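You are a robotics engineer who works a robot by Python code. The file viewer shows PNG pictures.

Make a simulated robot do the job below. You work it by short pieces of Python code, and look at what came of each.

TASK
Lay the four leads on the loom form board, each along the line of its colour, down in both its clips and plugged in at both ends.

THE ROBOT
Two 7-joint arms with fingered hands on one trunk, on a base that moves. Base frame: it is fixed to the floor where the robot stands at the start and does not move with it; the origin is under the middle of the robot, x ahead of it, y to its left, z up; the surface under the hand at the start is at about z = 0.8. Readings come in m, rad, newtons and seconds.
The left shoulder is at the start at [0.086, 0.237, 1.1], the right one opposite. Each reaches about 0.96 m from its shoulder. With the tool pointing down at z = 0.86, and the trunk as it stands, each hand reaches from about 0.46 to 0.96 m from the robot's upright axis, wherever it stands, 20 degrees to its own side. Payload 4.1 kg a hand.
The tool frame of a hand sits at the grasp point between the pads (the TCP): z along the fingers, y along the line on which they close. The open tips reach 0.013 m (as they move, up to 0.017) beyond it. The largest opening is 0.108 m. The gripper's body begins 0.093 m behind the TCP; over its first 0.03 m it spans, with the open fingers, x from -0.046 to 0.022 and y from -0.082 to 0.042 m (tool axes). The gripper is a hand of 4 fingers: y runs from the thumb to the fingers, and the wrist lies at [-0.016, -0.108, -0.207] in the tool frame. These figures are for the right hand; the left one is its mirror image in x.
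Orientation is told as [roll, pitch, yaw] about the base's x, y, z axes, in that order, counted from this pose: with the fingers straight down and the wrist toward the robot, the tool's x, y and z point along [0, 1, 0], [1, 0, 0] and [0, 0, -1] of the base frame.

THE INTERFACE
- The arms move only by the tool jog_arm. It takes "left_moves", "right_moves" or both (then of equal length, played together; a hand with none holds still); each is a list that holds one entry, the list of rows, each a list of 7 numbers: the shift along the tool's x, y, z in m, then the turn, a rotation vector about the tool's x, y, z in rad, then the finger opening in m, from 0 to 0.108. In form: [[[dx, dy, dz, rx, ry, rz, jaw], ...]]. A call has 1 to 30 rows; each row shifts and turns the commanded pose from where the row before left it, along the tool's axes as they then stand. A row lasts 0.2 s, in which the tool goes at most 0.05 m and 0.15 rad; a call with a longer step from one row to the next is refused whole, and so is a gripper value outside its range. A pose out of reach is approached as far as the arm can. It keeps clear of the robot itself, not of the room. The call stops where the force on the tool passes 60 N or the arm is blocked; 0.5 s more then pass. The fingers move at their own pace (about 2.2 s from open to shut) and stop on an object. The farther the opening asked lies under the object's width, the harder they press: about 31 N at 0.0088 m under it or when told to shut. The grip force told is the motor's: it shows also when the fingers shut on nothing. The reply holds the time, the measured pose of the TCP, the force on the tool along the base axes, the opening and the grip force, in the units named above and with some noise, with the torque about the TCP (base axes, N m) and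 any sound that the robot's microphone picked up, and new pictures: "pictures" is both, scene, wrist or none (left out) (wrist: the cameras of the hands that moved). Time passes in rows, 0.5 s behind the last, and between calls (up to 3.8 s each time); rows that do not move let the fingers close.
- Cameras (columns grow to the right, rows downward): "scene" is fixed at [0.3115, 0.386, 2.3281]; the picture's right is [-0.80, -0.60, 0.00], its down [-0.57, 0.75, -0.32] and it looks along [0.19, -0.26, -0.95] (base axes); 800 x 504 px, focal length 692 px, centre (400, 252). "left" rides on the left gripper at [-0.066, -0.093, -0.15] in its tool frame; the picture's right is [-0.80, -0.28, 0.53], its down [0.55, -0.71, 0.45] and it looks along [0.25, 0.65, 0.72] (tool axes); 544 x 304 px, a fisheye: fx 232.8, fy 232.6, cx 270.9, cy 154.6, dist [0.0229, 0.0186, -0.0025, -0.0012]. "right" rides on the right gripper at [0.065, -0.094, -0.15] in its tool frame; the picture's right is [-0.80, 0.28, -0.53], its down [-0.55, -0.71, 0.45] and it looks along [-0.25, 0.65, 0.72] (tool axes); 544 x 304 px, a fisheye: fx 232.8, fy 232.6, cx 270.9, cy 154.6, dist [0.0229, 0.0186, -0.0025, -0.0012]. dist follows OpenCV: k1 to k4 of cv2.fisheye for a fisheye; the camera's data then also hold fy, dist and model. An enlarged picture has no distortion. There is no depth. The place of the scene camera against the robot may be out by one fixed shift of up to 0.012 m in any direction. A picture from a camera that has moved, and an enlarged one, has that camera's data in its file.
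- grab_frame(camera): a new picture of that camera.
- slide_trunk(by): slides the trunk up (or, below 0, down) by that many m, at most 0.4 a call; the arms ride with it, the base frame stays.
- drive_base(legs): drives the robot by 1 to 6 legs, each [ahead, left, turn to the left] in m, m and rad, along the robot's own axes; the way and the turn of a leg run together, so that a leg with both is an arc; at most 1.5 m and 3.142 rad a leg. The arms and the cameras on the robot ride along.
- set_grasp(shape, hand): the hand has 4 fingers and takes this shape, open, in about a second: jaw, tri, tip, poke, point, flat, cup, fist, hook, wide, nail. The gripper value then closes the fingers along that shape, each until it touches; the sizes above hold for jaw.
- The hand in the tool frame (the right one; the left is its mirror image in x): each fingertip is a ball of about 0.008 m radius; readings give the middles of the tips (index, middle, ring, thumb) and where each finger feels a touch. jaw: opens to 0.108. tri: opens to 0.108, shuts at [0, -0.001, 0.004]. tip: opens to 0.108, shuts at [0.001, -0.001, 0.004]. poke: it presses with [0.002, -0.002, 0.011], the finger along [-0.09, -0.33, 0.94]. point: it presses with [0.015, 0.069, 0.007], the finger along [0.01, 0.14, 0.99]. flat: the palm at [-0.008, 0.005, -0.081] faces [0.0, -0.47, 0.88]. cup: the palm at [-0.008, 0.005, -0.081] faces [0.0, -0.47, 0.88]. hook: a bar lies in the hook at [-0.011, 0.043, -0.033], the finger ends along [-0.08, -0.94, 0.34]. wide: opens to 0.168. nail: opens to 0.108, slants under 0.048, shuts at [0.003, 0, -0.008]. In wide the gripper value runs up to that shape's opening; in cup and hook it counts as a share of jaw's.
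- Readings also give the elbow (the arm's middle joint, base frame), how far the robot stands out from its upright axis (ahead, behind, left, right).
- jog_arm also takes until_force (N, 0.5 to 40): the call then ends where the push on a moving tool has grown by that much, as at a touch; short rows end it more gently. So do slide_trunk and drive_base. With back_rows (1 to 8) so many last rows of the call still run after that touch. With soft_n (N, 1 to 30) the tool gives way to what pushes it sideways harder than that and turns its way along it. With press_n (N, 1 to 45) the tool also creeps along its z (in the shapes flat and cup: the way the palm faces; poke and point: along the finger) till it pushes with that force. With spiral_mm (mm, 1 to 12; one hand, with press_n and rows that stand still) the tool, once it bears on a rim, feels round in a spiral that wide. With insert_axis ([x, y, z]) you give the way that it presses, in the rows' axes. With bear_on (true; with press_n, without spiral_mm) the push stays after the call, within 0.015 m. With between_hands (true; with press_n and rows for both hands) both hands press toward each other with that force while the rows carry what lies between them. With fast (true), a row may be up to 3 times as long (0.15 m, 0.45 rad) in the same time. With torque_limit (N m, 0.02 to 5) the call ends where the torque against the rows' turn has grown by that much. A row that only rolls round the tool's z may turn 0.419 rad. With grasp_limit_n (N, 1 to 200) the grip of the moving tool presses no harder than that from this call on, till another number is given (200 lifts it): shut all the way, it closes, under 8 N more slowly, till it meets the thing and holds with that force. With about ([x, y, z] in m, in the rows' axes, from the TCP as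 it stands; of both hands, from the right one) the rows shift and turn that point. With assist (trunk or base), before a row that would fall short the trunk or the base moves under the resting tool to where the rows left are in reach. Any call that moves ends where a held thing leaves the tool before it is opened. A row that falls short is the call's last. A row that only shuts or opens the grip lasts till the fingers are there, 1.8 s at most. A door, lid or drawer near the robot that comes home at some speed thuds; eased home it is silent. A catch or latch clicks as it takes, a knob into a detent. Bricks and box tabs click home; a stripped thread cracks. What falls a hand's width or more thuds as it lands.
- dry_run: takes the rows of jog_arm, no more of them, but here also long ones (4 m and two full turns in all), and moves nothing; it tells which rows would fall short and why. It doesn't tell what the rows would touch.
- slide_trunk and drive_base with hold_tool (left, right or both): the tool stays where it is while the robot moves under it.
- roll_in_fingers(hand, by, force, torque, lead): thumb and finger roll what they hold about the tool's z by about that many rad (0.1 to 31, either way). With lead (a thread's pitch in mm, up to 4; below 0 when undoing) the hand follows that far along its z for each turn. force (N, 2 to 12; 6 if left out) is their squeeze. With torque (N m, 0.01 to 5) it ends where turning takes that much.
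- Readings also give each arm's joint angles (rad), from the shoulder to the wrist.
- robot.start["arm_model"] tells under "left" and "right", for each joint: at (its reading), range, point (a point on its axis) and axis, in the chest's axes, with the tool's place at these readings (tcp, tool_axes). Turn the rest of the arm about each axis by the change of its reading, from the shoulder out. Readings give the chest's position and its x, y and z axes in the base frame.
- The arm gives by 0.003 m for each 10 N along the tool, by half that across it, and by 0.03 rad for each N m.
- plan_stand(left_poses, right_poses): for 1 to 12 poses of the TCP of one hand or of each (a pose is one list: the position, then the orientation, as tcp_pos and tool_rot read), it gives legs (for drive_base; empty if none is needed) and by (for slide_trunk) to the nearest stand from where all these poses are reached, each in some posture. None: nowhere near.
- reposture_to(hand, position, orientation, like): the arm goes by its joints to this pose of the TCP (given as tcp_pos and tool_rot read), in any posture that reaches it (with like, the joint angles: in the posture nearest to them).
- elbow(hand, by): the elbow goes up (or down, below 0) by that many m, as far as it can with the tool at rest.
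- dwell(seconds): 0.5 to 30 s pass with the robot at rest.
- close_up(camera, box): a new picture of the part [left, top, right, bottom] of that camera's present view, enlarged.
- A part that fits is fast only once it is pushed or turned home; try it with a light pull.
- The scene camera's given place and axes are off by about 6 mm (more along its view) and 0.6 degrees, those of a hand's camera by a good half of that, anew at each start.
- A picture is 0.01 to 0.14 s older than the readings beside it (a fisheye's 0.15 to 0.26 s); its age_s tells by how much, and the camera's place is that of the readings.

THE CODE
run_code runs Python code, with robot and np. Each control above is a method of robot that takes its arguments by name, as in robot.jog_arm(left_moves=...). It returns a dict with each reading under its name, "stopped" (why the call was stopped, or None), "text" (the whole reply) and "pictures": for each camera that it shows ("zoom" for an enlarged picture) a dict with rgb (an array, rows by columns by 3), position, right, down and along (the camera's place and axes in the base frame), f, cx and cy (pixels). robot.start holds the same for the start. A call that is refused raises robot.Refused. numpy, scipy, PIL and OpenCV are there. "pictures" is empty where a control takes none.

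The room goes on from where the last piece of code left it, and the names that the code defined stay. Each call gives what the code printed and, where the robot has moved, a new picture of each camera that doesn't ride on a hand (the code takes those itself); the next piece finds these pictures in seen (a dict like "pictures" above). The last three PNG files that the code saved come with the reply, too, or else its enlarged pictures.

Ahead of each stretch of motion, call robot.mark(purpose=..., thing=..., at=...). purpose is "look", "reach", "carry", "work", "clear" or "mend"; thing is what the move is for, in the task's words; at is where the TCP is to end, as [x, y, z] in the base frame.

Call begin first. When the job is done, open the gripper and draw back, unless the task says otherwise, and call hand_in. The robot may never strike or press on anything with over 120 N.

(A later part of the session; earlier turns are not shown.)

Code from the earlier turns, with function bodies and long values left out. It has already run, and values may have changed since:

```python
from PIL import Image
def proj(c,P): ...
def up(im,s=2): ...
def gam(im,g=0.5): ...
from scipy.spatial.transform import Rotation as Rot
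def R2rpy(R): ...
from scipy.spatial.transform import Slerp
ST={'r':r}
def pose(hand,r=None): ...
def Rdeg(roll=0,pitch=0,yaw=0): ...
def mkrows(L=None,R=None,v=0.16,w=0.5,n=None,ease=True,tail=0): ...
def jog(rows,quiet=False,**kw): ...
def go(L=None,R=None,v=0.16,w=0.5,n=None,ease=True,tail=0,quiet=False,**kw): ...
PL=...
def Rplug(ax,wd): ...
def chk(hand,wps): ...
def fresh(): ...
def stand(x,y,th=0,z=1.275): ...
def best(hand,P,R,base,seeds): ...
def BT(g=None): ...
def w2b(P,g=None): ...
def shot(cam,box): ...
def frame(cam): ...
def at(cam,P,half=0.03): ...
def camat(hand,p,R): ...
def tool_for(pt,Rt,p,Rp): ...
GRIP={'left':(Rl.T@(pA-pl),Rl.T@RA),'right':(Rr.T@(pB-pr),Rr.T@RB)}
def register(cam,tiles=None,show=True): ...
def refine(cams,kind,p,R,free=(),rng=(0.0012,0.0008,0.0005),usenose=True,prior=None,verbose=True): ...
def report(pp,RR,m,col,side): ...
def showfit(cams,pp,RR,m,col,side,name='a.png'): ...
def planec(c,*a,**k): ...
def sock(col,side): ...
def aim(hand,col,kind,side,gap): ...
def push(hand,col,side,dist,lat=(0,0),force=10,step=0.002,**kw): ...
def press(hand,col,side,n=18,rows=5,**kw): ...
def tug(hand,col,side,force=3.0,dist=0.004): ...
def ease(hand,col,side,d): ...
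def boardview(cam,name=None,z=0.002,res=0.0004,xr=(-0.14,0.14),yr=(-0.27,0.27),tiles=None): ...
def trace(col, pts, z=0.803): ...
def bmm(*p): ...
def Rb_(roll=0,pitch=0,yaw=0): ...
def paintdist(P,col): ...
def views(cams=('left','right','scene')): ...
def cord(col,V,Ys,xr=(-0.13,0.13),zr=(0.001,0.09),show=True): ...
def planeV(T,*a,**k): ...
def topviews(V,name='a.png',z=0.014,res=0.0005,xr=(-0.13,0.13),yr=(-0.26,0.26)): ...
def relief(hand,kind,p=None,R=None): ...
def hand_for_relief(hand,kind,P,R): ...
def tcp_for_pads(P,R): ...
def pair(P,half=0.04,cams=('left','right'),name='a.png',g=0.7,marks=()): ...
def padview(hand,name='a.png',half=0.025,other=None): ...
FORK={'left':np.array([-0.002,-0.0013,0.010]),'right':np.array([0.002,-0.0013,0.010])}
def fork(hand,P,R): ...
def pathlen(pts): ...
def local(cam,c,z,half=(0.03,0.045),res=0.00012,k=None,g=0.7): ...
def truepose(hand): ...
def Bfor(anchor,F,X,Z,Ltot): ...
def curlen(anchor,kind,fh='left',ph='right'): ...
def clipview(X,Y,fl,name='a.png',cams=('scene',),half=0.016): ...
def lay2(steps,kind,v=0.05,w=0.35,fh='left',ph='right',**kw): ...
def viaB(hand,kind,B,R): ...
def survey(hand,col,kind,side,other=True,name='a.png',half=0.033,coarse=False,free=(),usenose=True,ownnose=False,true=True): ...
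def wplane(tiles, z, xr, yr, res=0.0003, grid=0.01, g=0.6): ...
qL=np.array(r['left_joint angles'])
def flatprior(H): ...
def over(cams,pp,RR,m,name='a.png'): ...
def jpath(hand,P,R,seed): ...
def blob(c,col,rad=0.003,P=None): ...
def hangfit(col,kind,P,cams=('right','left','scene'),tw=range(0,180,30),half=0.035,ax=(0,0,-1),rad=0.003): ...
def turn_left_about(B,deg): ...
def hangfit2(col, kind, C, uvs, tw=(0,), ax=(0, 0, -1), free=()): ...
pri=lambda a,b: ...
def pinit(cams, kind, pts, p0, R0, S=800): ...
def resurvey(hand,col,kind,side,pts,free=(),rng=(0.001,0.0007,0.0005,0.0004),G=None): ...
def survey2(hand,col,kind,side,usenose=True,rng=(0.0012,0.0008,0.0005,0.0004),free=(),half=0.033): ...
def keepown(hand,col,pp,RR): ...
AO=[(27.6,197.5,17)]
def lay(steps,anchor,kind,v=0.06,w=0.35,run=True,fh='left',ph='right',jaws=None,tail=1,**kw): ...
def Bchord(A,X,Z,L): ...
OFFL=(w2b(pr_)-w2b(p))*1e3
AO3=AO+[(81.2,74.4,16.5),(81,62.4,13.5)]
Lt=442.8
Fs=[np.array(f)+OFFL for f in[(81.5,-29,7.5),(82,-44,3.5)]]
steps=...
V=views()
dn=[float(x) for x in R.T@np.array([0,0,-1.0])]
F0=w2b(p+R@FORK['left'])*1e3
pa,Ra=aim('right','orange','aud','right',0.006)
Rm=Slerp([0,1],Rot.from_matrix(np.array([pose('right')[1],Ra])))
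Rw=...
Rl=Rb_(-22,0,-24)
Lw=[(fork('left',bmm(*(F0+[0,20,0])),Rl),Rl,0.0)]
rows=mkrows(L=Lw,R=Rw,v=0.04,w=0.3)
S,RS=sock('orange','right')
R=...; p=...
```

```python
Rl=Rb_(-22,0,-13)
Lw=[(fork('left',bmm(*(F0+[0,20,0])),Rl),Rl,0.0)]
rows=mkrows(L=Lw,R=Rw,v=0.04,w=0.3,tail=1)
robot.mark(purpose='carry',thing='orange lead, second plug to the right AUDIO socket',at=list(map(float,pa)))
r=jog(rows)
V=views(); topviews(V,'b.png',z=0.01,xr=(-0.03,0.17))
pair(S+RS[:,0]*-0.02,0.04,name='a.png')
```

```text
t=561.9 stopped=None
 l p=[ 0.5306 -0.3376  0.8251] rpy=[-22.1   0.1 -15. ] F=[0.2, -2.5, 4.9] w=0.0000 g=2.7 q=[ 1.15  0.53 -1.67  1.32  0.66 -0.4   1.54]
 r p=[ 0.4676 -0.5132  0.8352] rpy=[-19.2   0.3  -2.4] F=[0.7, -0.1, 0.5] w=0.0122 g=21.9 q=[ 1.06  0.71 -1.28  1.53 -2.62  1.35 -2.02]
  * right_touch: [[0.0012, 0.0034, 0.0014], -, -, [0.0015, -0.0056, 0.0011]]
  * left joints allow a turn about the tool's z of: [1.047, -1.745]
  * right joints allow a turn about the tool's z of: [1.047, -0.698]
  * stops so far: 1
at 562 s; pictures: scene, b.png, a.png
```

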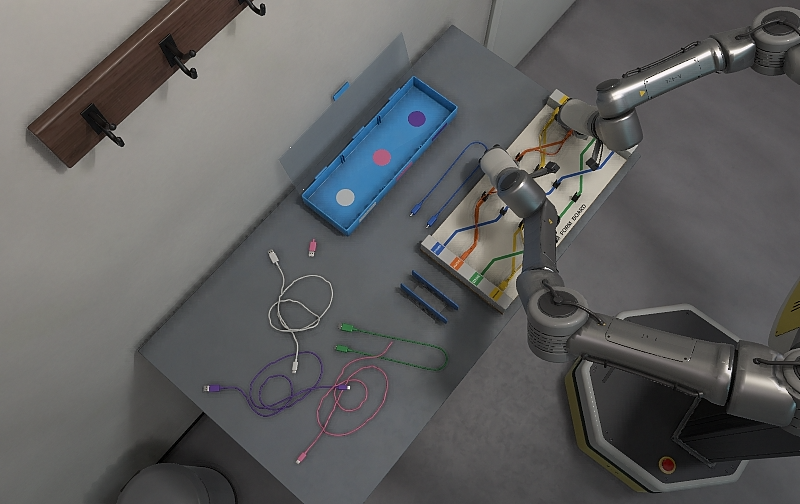

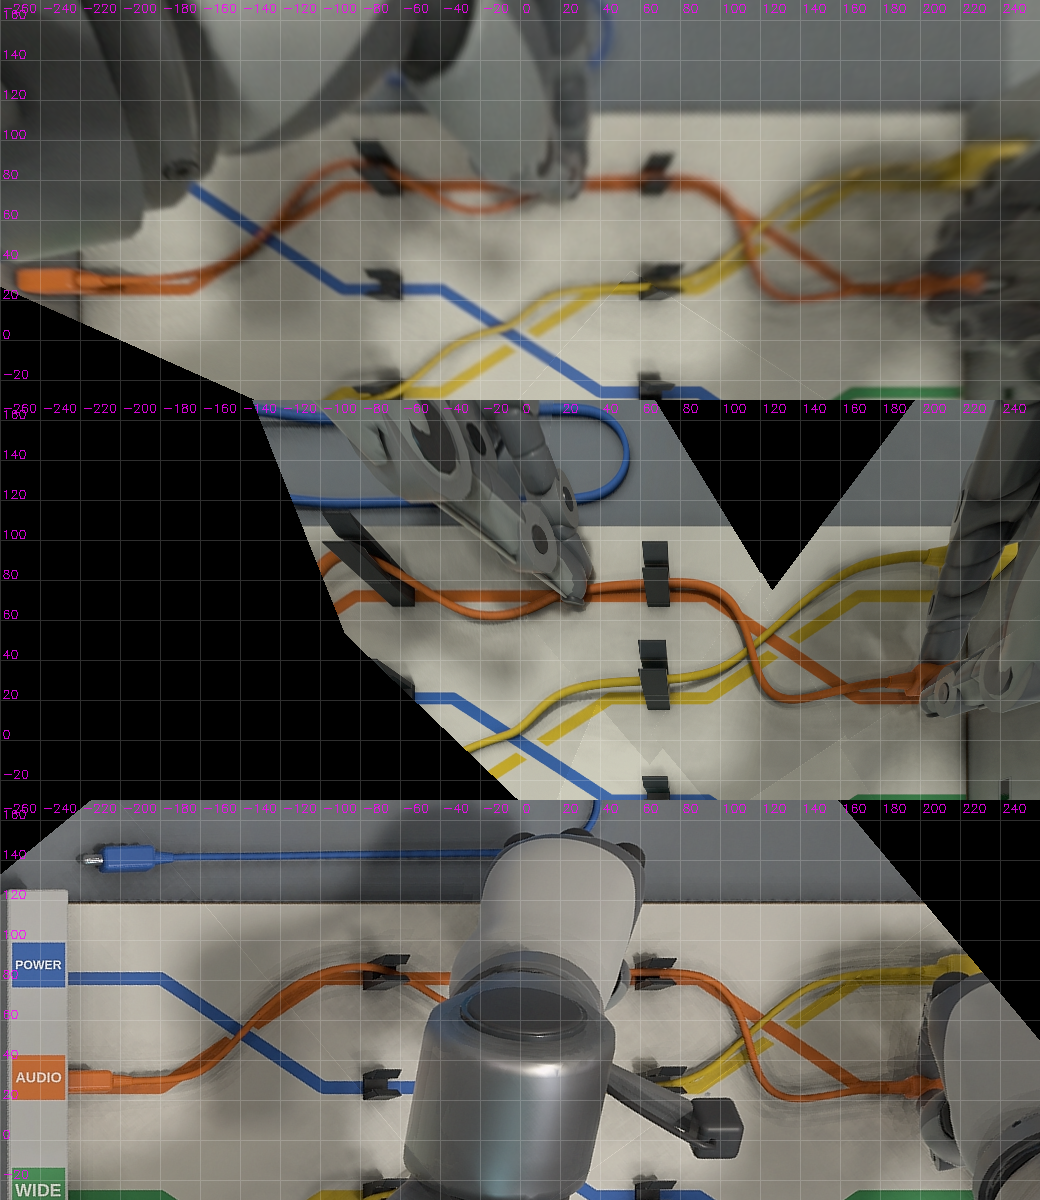

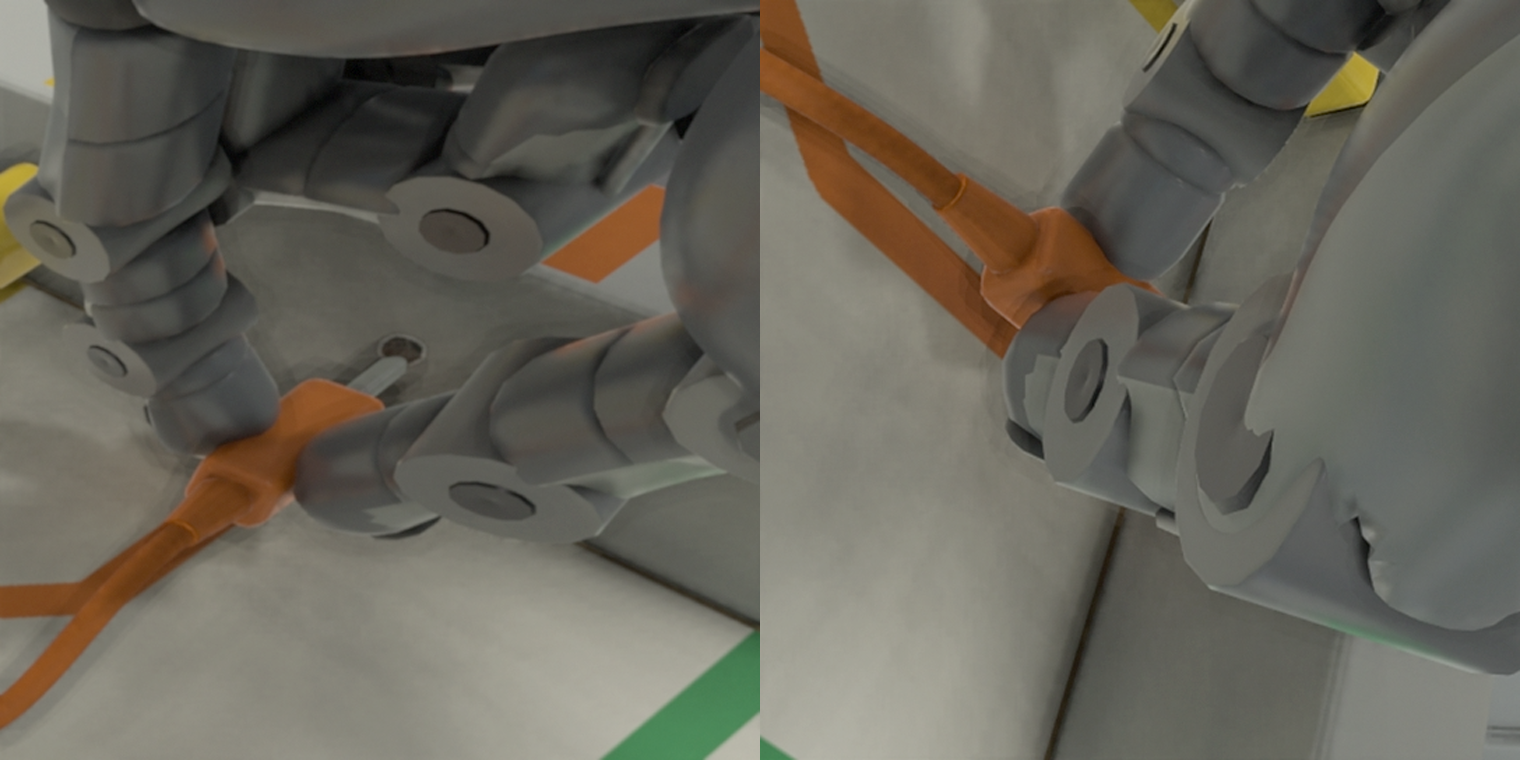

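```python
G1=GRIP['right']
pp,RR,e=survey2('right','orange','aud','right',rng=(0.0025,0.0018,0.0012,0.0008,0.0005,0.0004)); print(GRIP['right'])
```

```text
[[0, (9, 0.1), 0], [(17, 0.13), (20, 0.03), (11, 0.09)]] 
tip - socket, board axes (X,Y,Z) mm [1.45 9.68 4.69] turn about X,Y,Z deg [-5.6 -5.7  6.2]
(array([-0.01105794, -0.00133004,  0.00695048]), array([[-0.96793917,  0.07565243, -0.23952134],
       [ 0.10470774,  0.98829035, -0.11098864],
       [ 0.22832006, -0.13250999, -0.96452634]]))
at 562 s; pictures: a.png
```

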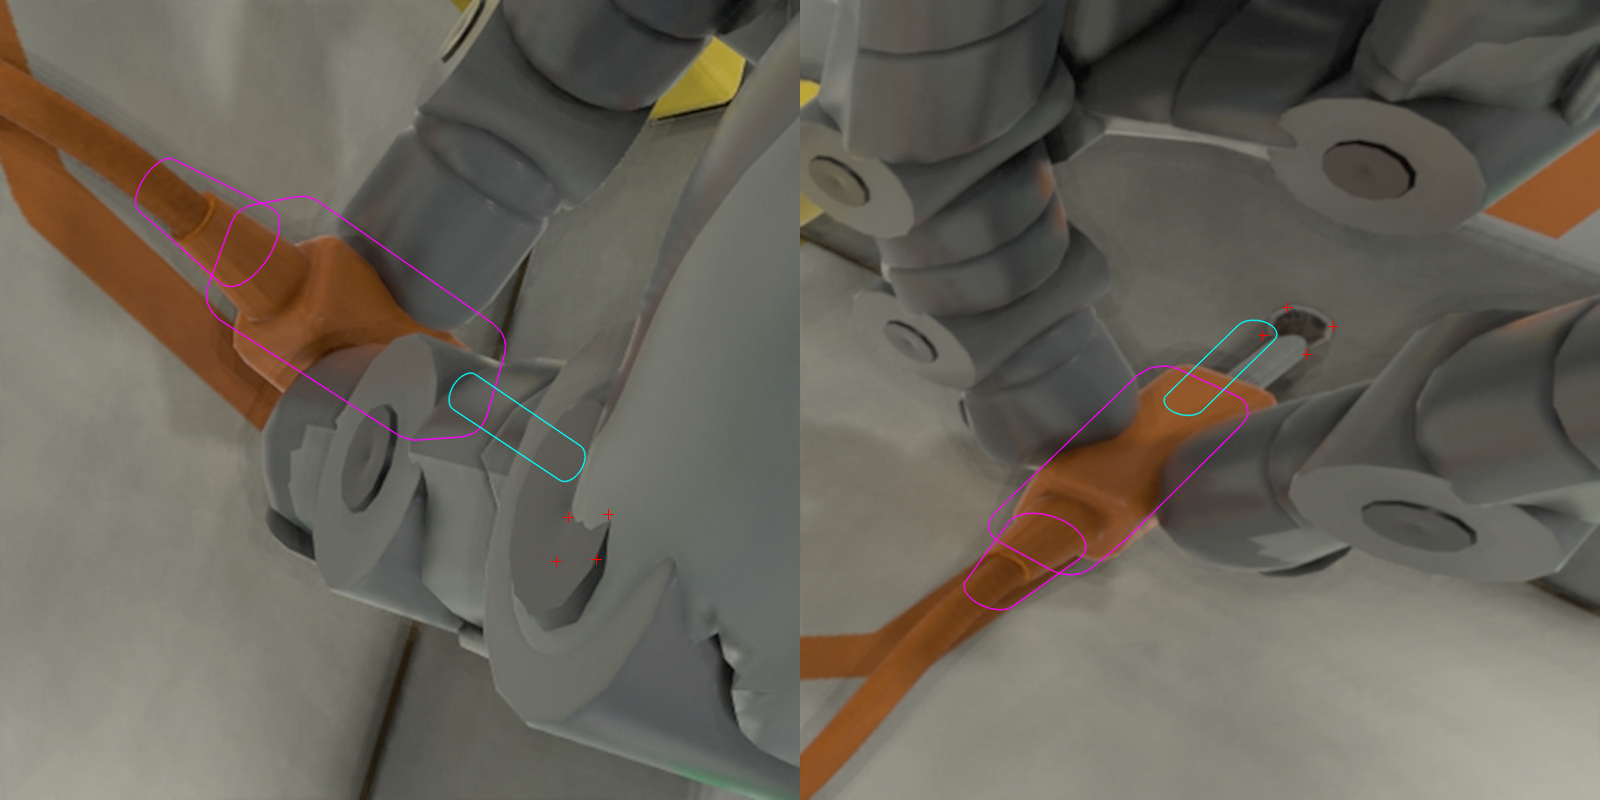

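```python
pp,RR=resurvey('right','orange','aud','right',[(0,0.036,192,213),(1,0.036,208,571),(0,0.026,272,282),(1,0.026,265,517),(1,-0.0135,497,343)],G=G1)
keepown('right','orange',pp,RR)
```

```text
res px [ 0.5  0.3 -2.1 -0.4  3.6 -0.4  1.5  6.1 -0.4 -0.2]
[[(37, 0.06), (31, 0.04), 0], [(64, 0.05), (15, 0.02), (27, 0.01)]] 
tip - socket, board axes (X,Y,Z) mm [-1.05  3.46  1.11] turn about X,Y,Z deg [-3.5  5.9  1.3]
(array([-0.01584426, -0.00272487,  0.01180012]), array([[-0.96205162,  0.05289602, -0.2676914 ],
       [ 0.02826697,  0.99507216,  0.09503881],
       [ 0.27139944,  0.08386541, -0.958806  ]]))
at 562 s; pictures: a.png
```

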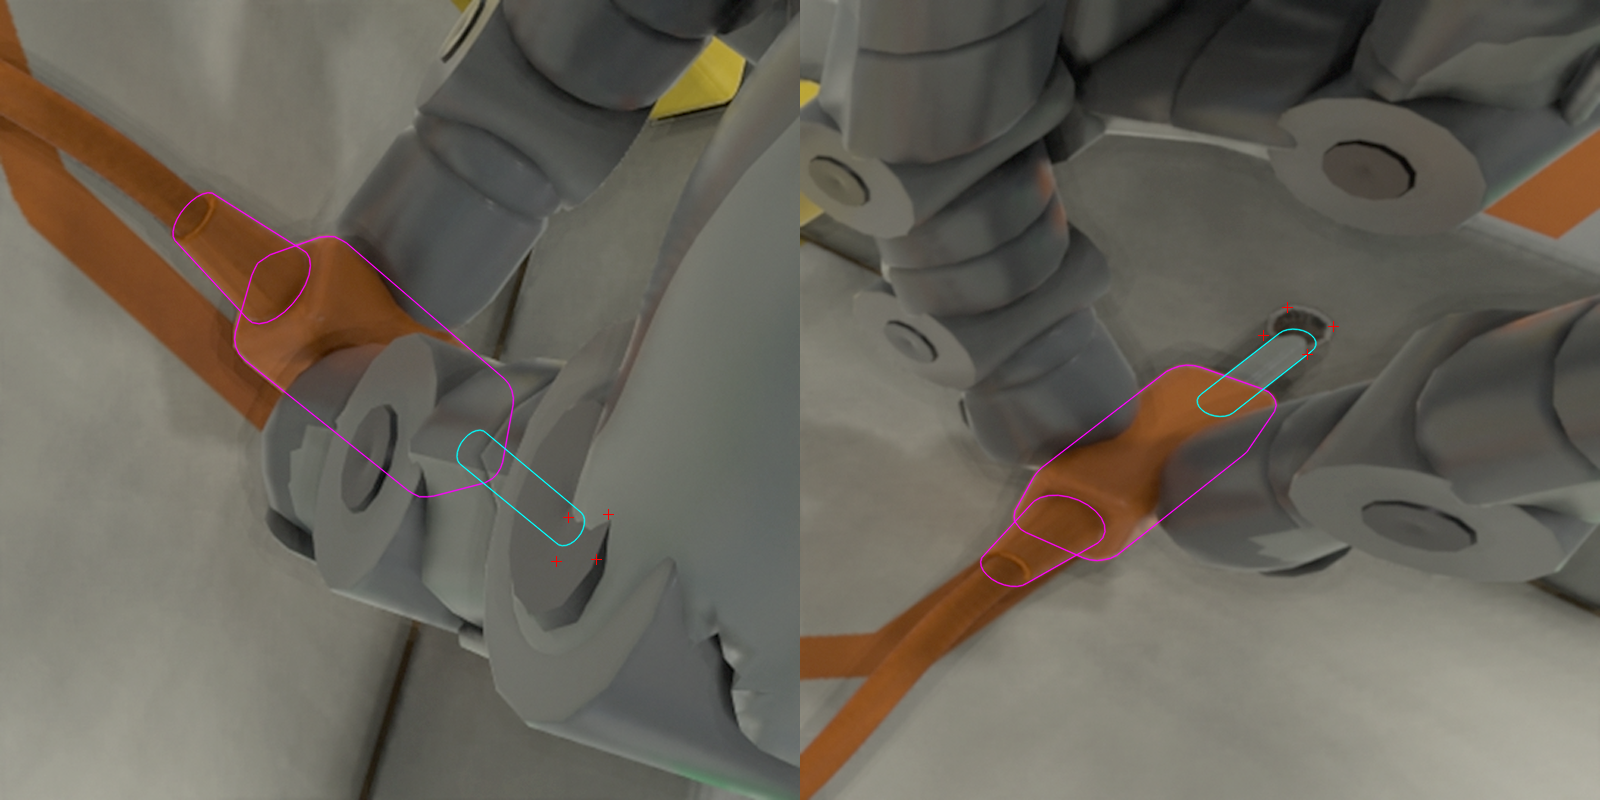

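```python
def aimround(hand,col,kind,side,gap,dz=0.00035):
    S,RS=sock(col,side); pt,Rt=GRIP[hand]; Rt=Rplug(Rt[:,0],[0,1,0])
    return tool_for(pt,Rt,S+[0,0,dz]-RS[:,0]*(PL[kind]['nose'][0]+gap),RS)
pa,Ra=aimround('right','orange','aud','right',0.0017)
robot.mark(purpose='work',thing='orange plug into the right AUDIO socket',at=list(map(float,aimround('right','orange','aud','right',-0.014)[0])))
r=go(R=[(pa,Ra,0.0)],n=3,tail=2)
pp,RR,e=survey2('right','orange','aud','right')
```

```text
t=563.4 stopped=None
 l p=[ 0.5306 -0.3375  0.8251] rpy=[-22.1   0.1 -15. ] F=[-0.7, -2.1, 4.5] w=0.0000 g=3.1 q=[ 1.15  0.53 -1.67  1.32  0.66 -0.4   1.54]
 r p=[ 0.4696 -0.5157  0.8373] rpy=[-16.    0.1  -3.6] F=[-0.6, -0.6, -0.1] w=0.0124 g=22.1 q=[ 1.04  0.74 -1.26  1.54 -2.61  1.31 -2.  ]
  * right_touch: [[0.0013, 0.004, 0.0023], -, -, [0.0006, -0.007, 0.0026]]
  * right joints allow a turn about the tool's z of: [1.047, -0.698]
  * stops so far: 1
[[(39, 0.07), (31, 0.04), 0], [(47, 0.03), (11, 0.01), (32, 0.04)]] 
tip - socket, board axes (X,Y,Z) mm [0.56 0.9  1.79] turn about X,Y,Z deg [-0.4  4.5  0.4]
at 563 s; pictures: scene, a.png
```

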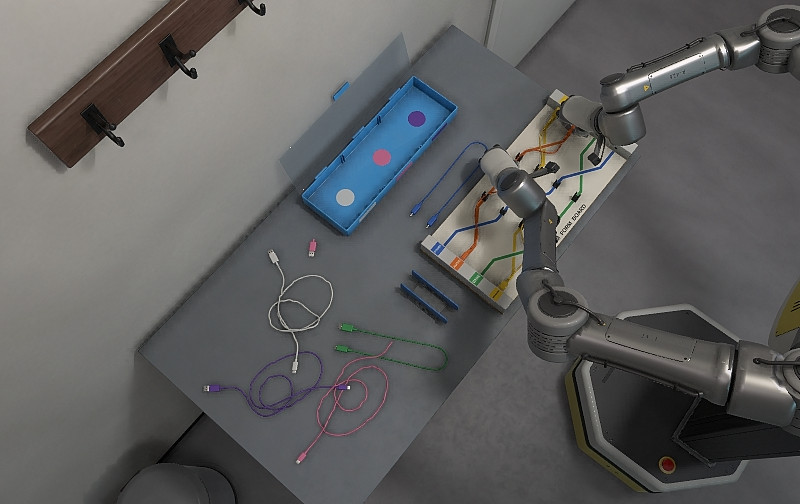

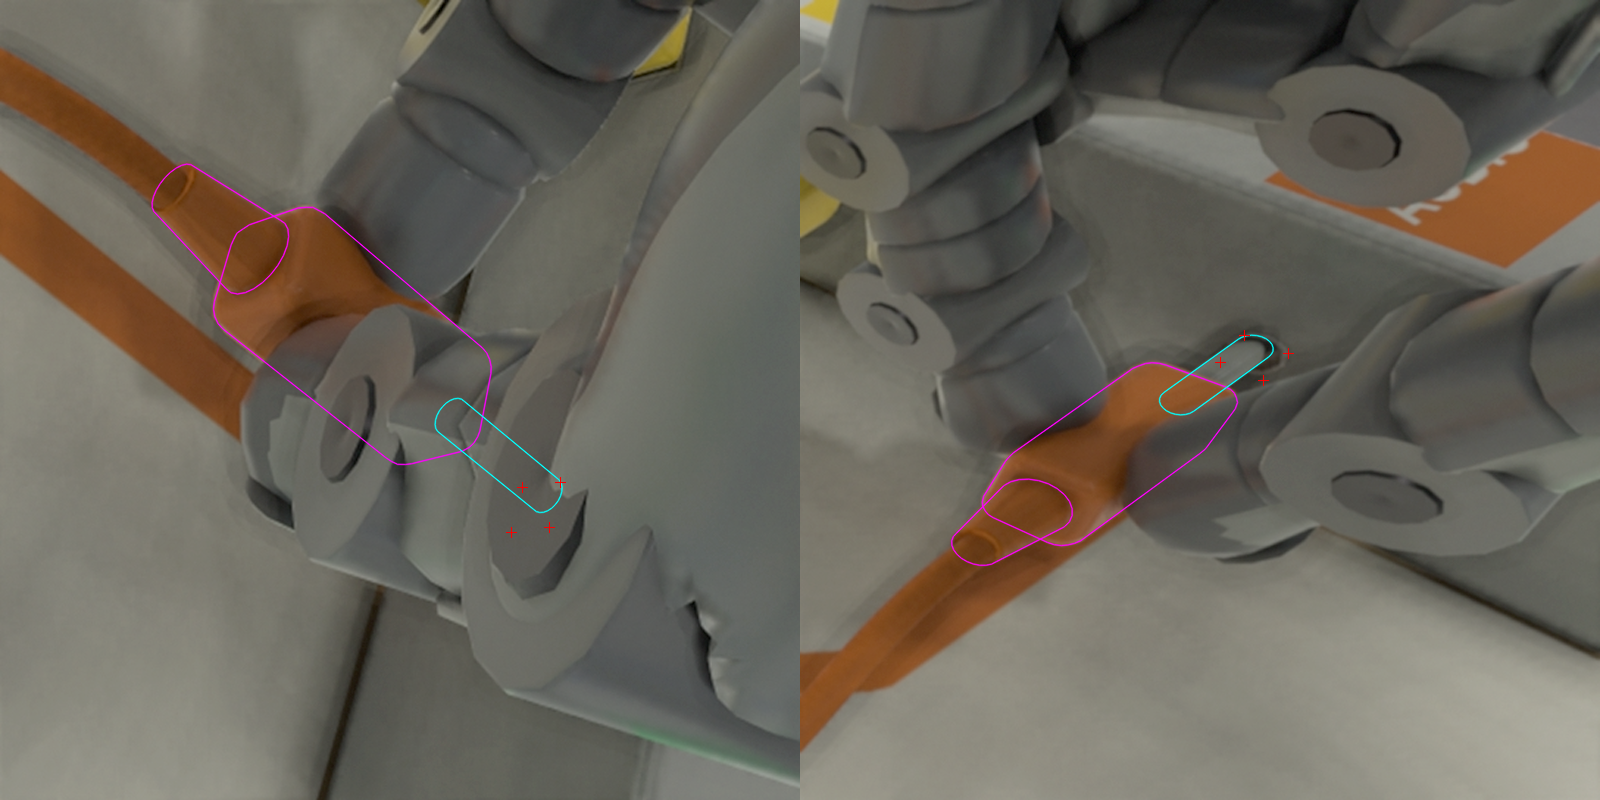

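```python
def push(hand,col,side,dist,lat=(0,0),force=10,step=0.002,**kw):
    p,R=pose(hand); S,RS=sock(col,side); Rb=BT()[1]; n=int(np.ceil(abs(dist)/step)); d=R.T@RS[:,0]*dist/n
    l=R.T@Rb@np.array([lat[0],0,lat[1]]); rows=[[*l,0,0,0,0.0],[*(d*0.5),0,0,0,0.0]]+[[*d,0,0,0,0.0] for _ in range(n)]
    r=jog({hand:[[float(x) for x in q] for q in rows]},until_force=force,**kw)
    print('moved (board axes) mm',(Rb.T@(pose(hand)[0]-p)*1e3).round(1)); return r
r=push('right','orange','right',0.016,lat=(-0.0005,-0.0013),force=8)
pp,RR,e=survey2('right','orange','aud','right',usenose=False)
```

```text
t=566.0 stopped=stopped in row 10 (right hand): the force on the tool changed by as much as was asked; the commanded pose now lies on the row's line, as far along as the tool got
 l p=[ 0.5311 -0.3372  0.8253] rpy=[-22.2   0.1 -15. ] F=[0.2, 0.0, 1.8] w=0.0000 g=2.2 q=[ 1.16  0.53 -1.67  1.32  0.66 -0.4   1.53]
 r p=[ 0.4686 -0.527   0.836 ] rpy=[-16.1  -0.1  -3.6] F=[-0.3, 2.5, 0.9] w=0.0125 g=22.0 q=[ 1.04  0.76 -1.26  1.55 -2.6   1.3  -2.  ]
  * right_touch: [[0.0014, 0.0038, 0.0015], -, -, [0.0016, -0.0069, 0.0021]]
  * right joints allow a turn about the tool's z of: [1.222, -0.698]
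  * stops so far: 1
  * stopped in row 10 (right hand): the force on the tool changed by as much as was asked; the commanded pose now lies on the row's line, as far along as the tool got
moved (board axes) mm [ -0.6 -11.3  -1.3]
[[(39, 0.08), (33, 0.03), 0], [(64, 0.05), (18, 0.07), 0]] 
tip - socket, board axes (X,Y,Z) mm [-0.02 -9.05  1.48] turn about X,Y,Z deg [-2.4  5.   0.5]
at 570 s; pictures: scene, a.png
```

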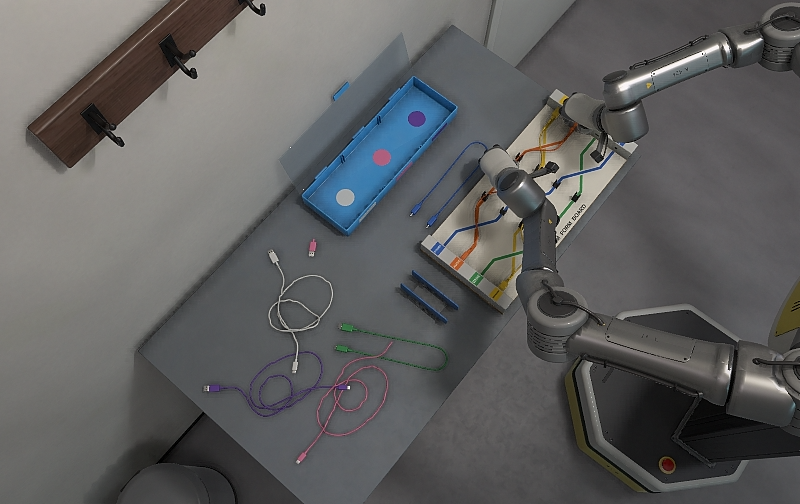

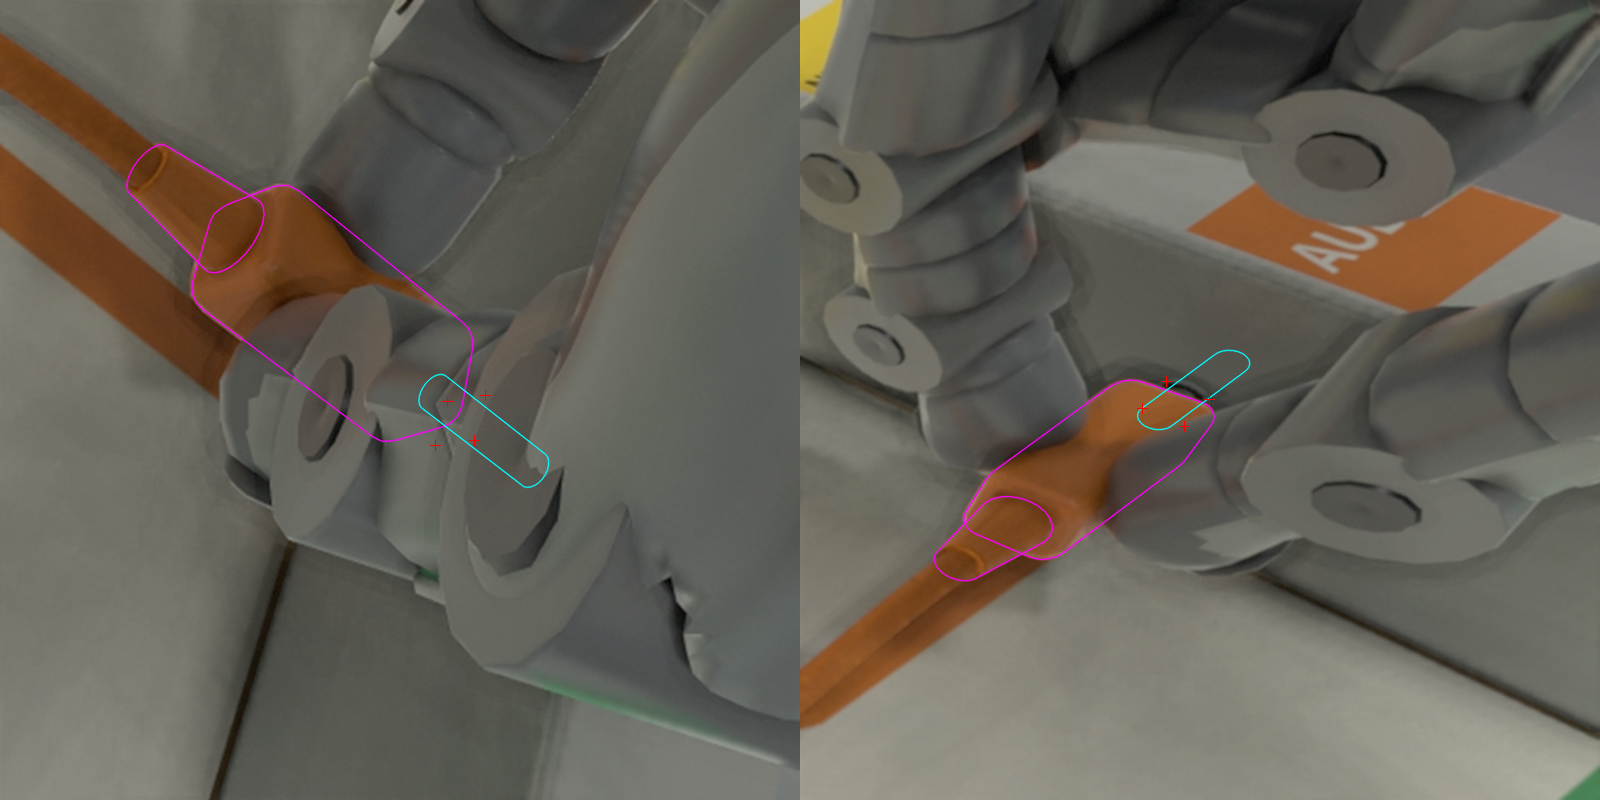

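```python
def home(hand,col,kind,side,n=16):
    S,RS=sock(col,side)
    r=press(hand,col,side,n=n,rows=5); f=-np.array(r[hand+'_wrist_force'])@RS[:,0]
    pp,RR,e=survey2(hand,col,kind,side,usenose=False)
    if 'snap' in r['text'] or 'click' in r['text']:
        r=ease(hand,col,side,min(0.0125,(f+2.2)/1.55*1e-3))
        pp,RR,e=survey2(hand,col,kind,side,usenose=False)
    return r
r=home('right','orange','aud','right')
```

```text
t=573.2 stopped=None
 l p=[ 0.5322 -0.3374  0.8244] rpy=[-22.2   0.1 -15. ] F=[0.4, 0.3, 1.0] w=0.0000 g=2.7 q=[ 1.16  0.53 -1.67  1.32  0.66 -0.4   1.53]
 r p=[ 0.4675 -0.5316  0.8367] rpy=[-15.6   0.1  -3.8] F=[1.6, 8.8, 2.0] w=0.0124 g=22.4 q=[ 1.03  0.78 -1.26  1.56 -2.6   1.28 -2.  ]
  * right_touch: [[0.001, 0.0039, 0.0024], -, -, [0.0011, -0.0071, 0.0018]]
  * right joints allow a turn about the tool's z of: [2.269, -0.698]
  * heard: snap
  * stops so far: 1
moved (board axes) mm [-0.9 -4.6  0.7] [0.74, 8.72, 1.57]
[[(42, 0.06), (32, 0.03), 0], [(63, 0.05), (19, 0.11), 0]] 
tip - socket, board axes (X,Y,Z) mm [ -0.34 -13.56   1.79] turn about X,Y,Z deg [-1.4  5.5 -0.2]
t=579.9 stopped=None
 l p=[ 0.5318 -0.3386  0.8258] rpy=[-22.2   0.1 -15. ] F=[-0.6, 0.0, 0.5] w=0.0000 g=2.5 q=[ 1.16  0.53 -1.67  1.32  0.66 -0.4   1.53]
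 r p=[ 0.4675 -0.5294  0.8356] rpy=[-15.7   0.1  -3.8] F=[0.8, -2.8, 1.3] w=0.0124 g=22.0 q=[ 1.03  0.77 -1.26  1.55 -2.6   1.29 -2.  ]
  * right_touch: [[0.0014, 0.0043, 0.0024], -, -, [0.0005, -0.0066, 0.0025]]
  * right joints allow a turn about the tool's z of: [1.222, -0.698]
  * stops so far: 1
moved (board axes) mm [-0.1  2.2 -1.1] mean force [0.65, -1.8, 2.72]
[[(40, 0.05), (33, 0.03), 0], [(63, 0.06), (21, 0.04), 0]] 
tip - socket, board axes (X,Y,Z) mm [ -0.06 -13.28   1.4 ] turn about X,Y,Z deg [-2.2  4.9  0.2]
at 584 s; pictures: scene, a.png
```

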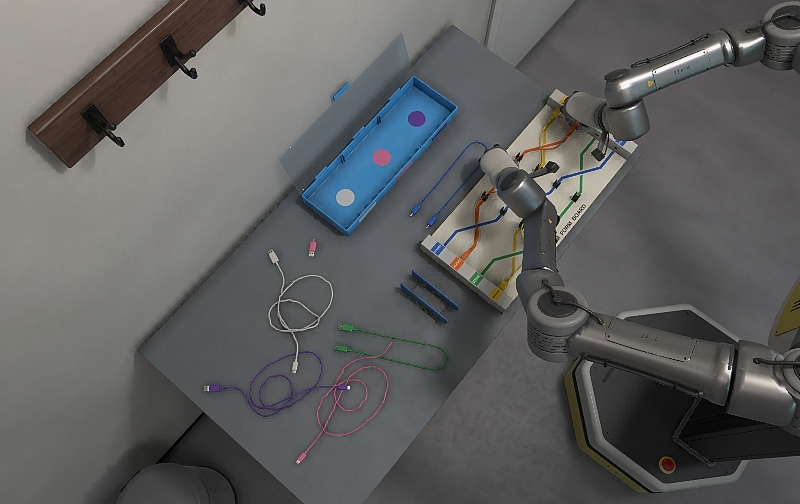

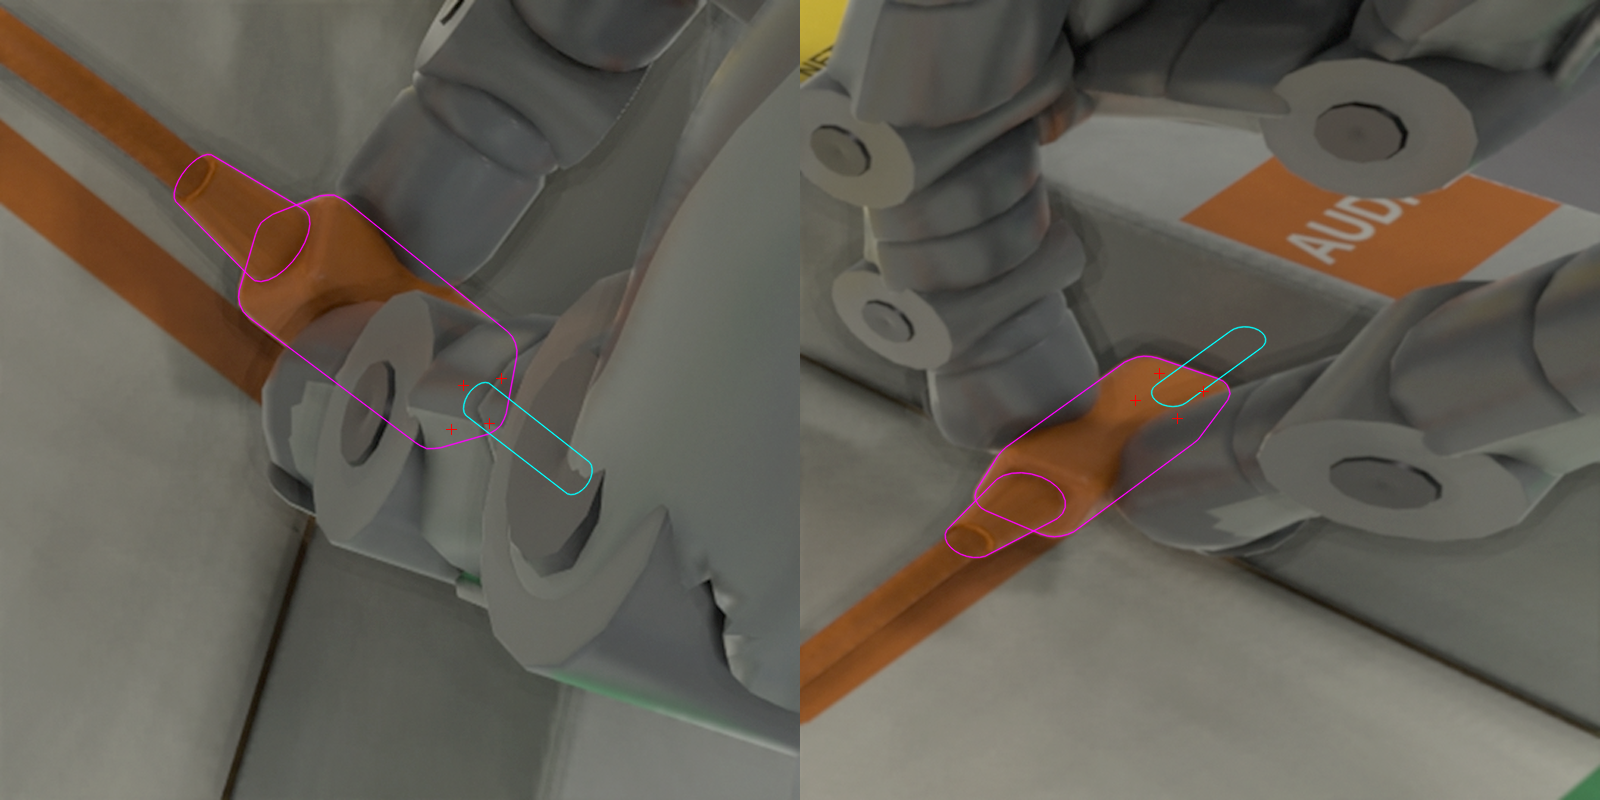

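```python
p,R=pose('right'); Rs=Rb_(3,0,12); Ps=bmm(70,-215,150); pl,Rl=pose('left')
Rw=[(p-R[:,2]*0.03,R,0.026),(Ps,Rs,0.035)]
Lw=[(pl+[0,0.004,0.03],Rl,0.0),(np.array([0.53,-0.22,0.93]),Rdeg(-6,0,-22),0.02),(np.array([0.50,-0.07,0.99]),Rdeg(0,0,-35),0.03)]
chk('right',Rw); chk('left',Lw)
robot.mark(purpose='clear',thing='orange lead',at=list(map(float,Ps)))
r=jog({'right':[[0,0,0,0,0,0,0.026]]},quiet=True); print(r['right_gripper_width'],r['right_wrist_force'])
if r['right_gripper_width']>0.02:
    r=go(L=Lw,R=Rw,v=0.15,tail=1)
V=views(); topviews(V,'b.png',z=0.01)
clipview(82.8,68.4,11.5,'a.png',cams=('scene','right'),half=0.02)
clipview(82.8,-68.4,1.5,'c.png',cams=('scene','right'),half=0.02)
```

```text
right min elbow z 1.167 max err 0.0000 min margin 0.28 q [ 1.08  0.99 -1.11  1.5  -2.07  0.92 -2.46]
left min elbow z 1.162 max err 0.0001 min margin 0.39 q [ 1.69  1.11 -2.18  1.81  1.08 -0.22  0.85]
0.0283 [0.7, -0.3, 0.8]
t=588.4 stopped=None
 l p=[ 0.4988 -0.0685  0.991 ] rpy=[ -0.2   0.  -34.8] F=[0.1, 0.5, -0.3] w=0.0296 g=0.1 q=[ 1.69  1.13 -2.18  1.82  1.04 -0.22  0.88]
 r p=[ 0.5083 -0.5308  0.961 ] rpy=[ 2.6 -0.1  9.6] F=[0.2, -0.3, -0.1] w=0.0322 g=0.1 q=[ 1.08  0.99 -1.1   1.52 -2.09  0.93 -2.44]
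  * left joints allow a turn about the tool's z of: [0.175, -2.618]
  * right joints allow a turn about the tool's z of: [2.793, -0.175]
  * stops so far: 1
at 588 s; pictures: scene, b.png, a.png, c.png
```

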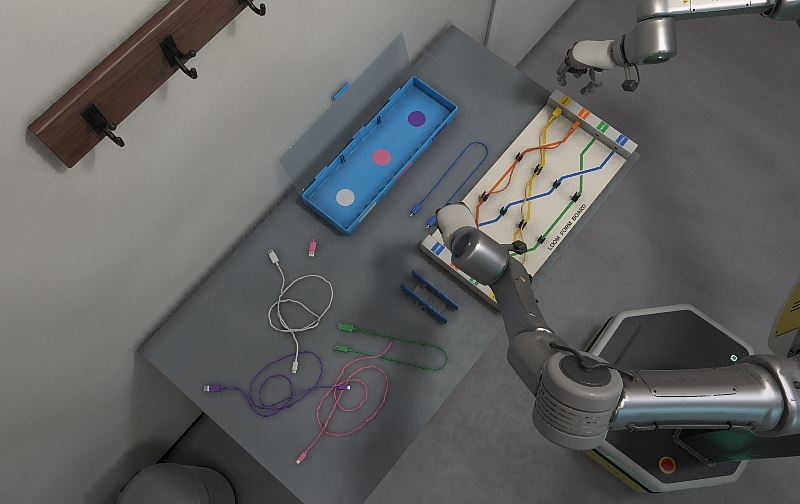

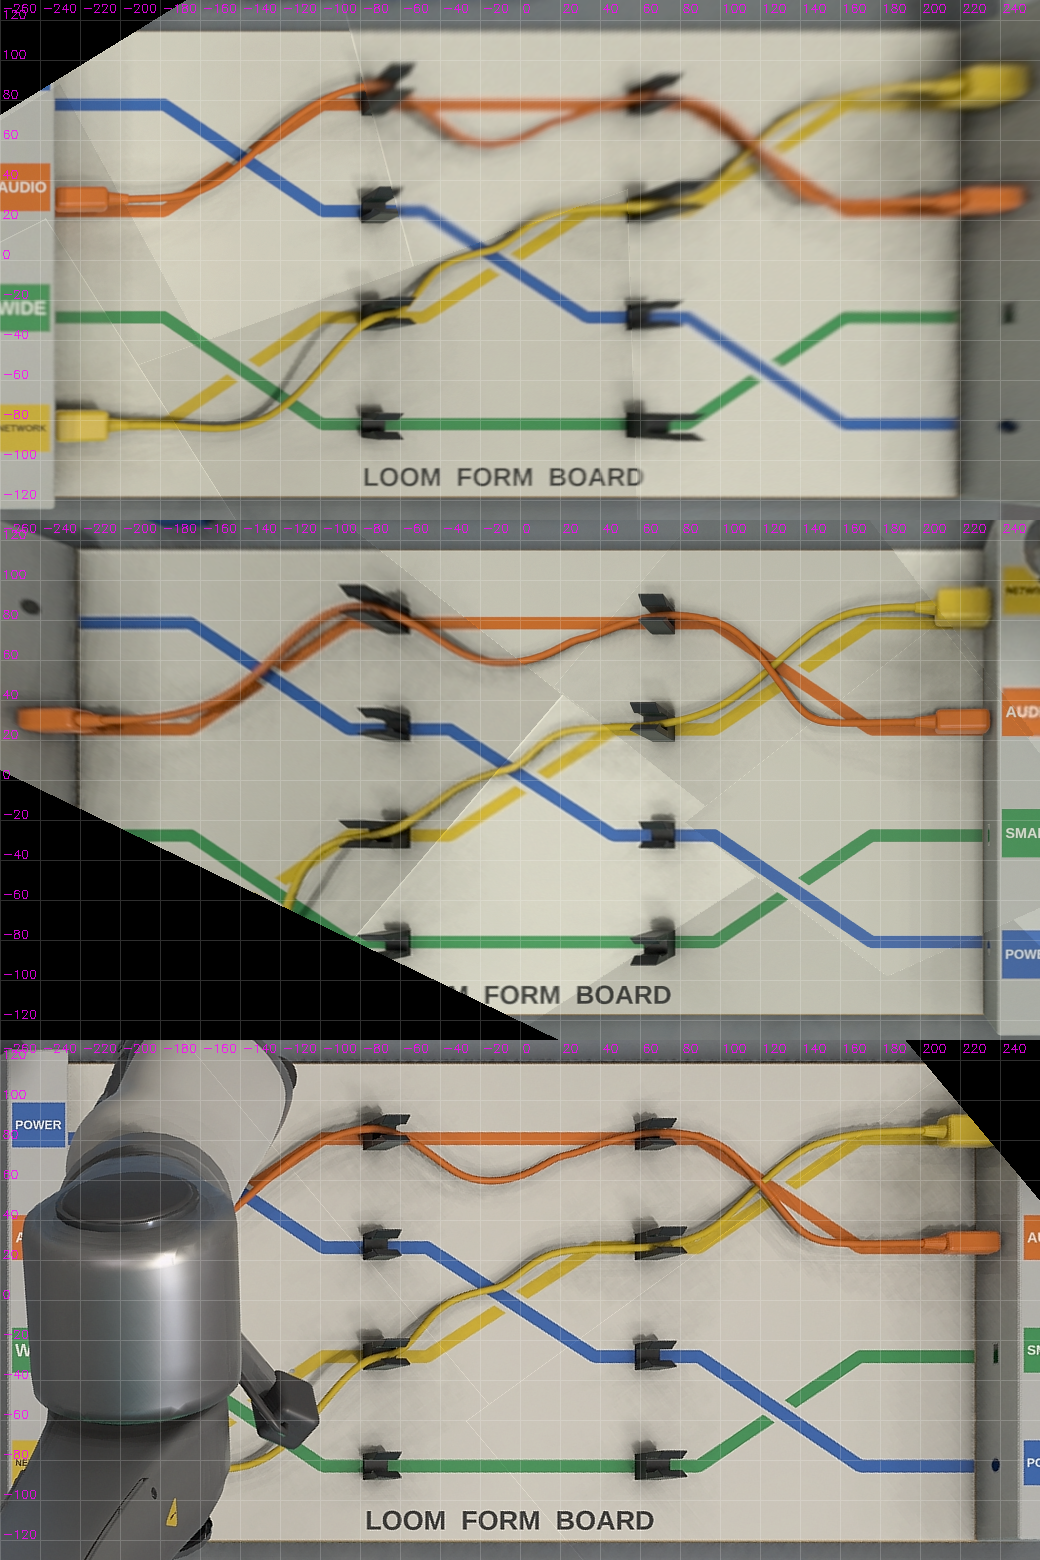

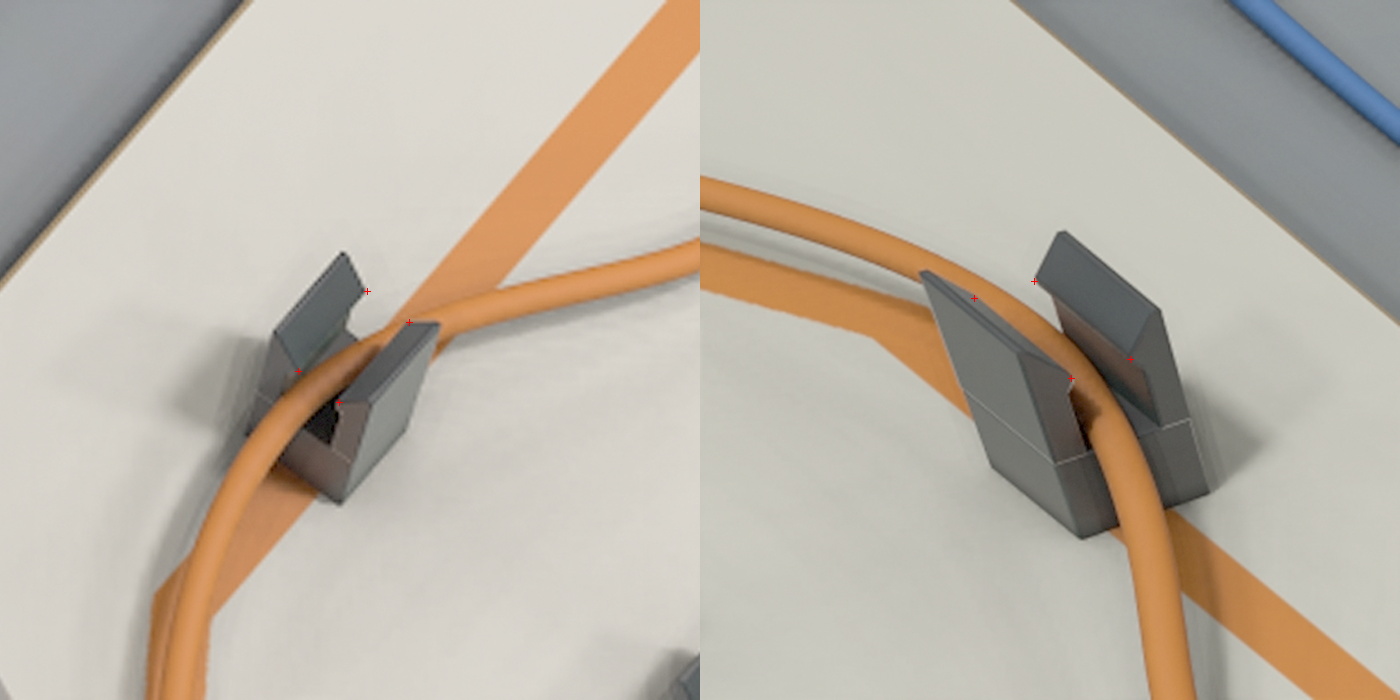

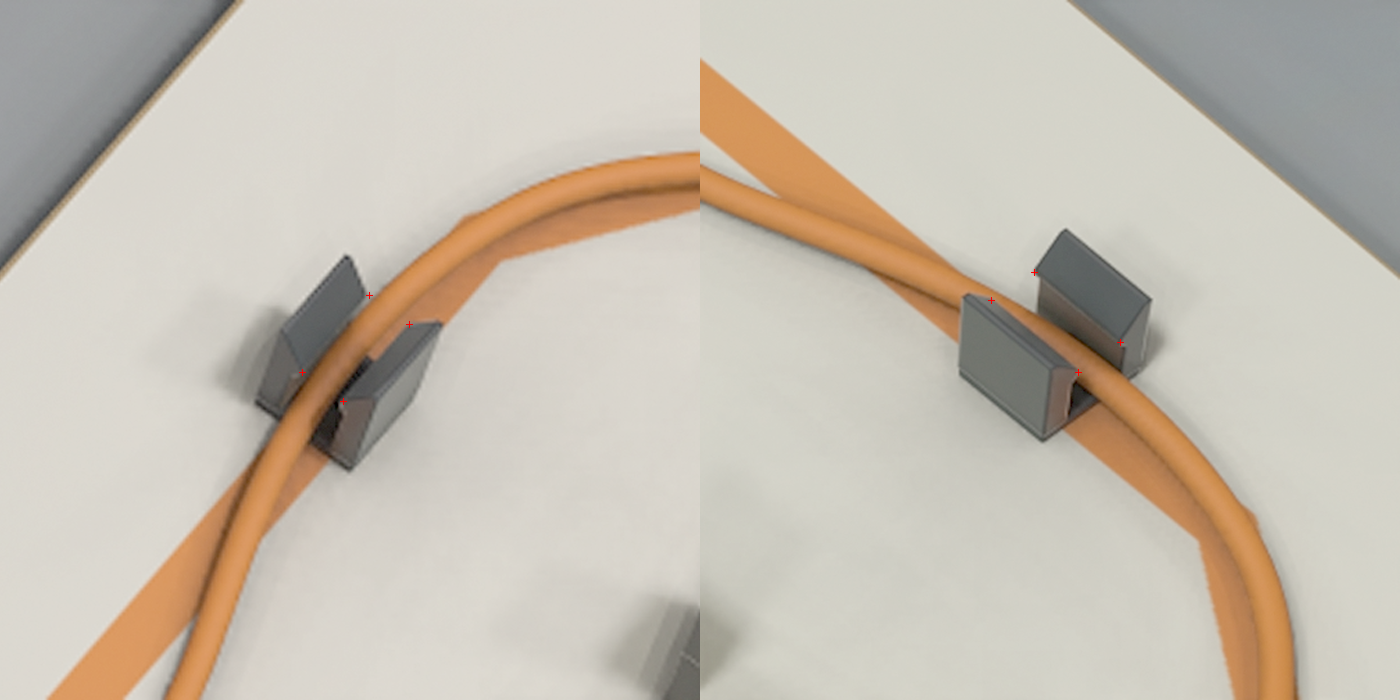

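```python
f=frame('scene'); c0=proj(f,np.array([0.48,0.19,0.8])); TG=[]
for du in(-85,-5):
    for dv in(-55,-2):
        TG.append(shot('scene',[c0[0]+du-3,c0[1]+dv-3,c0[0]+du+85,c0[1]+dv+60]))
Image.fromarray(wplane(TG,0.803,(0.32,0.66),(0.03,0.33),res=0.0003,grid=0.02)).save('a.png')
z=at('scene',[0.587,0.21,0.804],0.03); Image.fromarray(up(gam(z['rgb'],0.6),2)).save('b.png')
r=ST['r']; qL=np.array(r['left_joint angles'])
for b in[(-0.198,-0.326),(-0.12,-0.2),(-0.1,-0.12),(-0.05,-0.1),(-0.05,-0.2)]:
    print(b,best('left',(0.594,0.19,0.812),Rdeg(0,0,-65),stand(*b),[qL,np.array([1.1,0.8,-1.6,1.4,1.8,0.5,-0.6])]))
```

```text
Traceback (most recent call last):
  File "code168", line 7, in <module>
    z=at('scene',[0.587,0.21,0.804],0.03); Image.fromarray(up(gam(z['rgb'],0.6),2)).save('b.png')
                                           ~~~~~~~~~~~~~~~^^^^^^^^^^^^^^^^^^^^^^^^^
TypeError: a bytes-like object is required, not 'Image'
at 588 s; pictures: a.png
```

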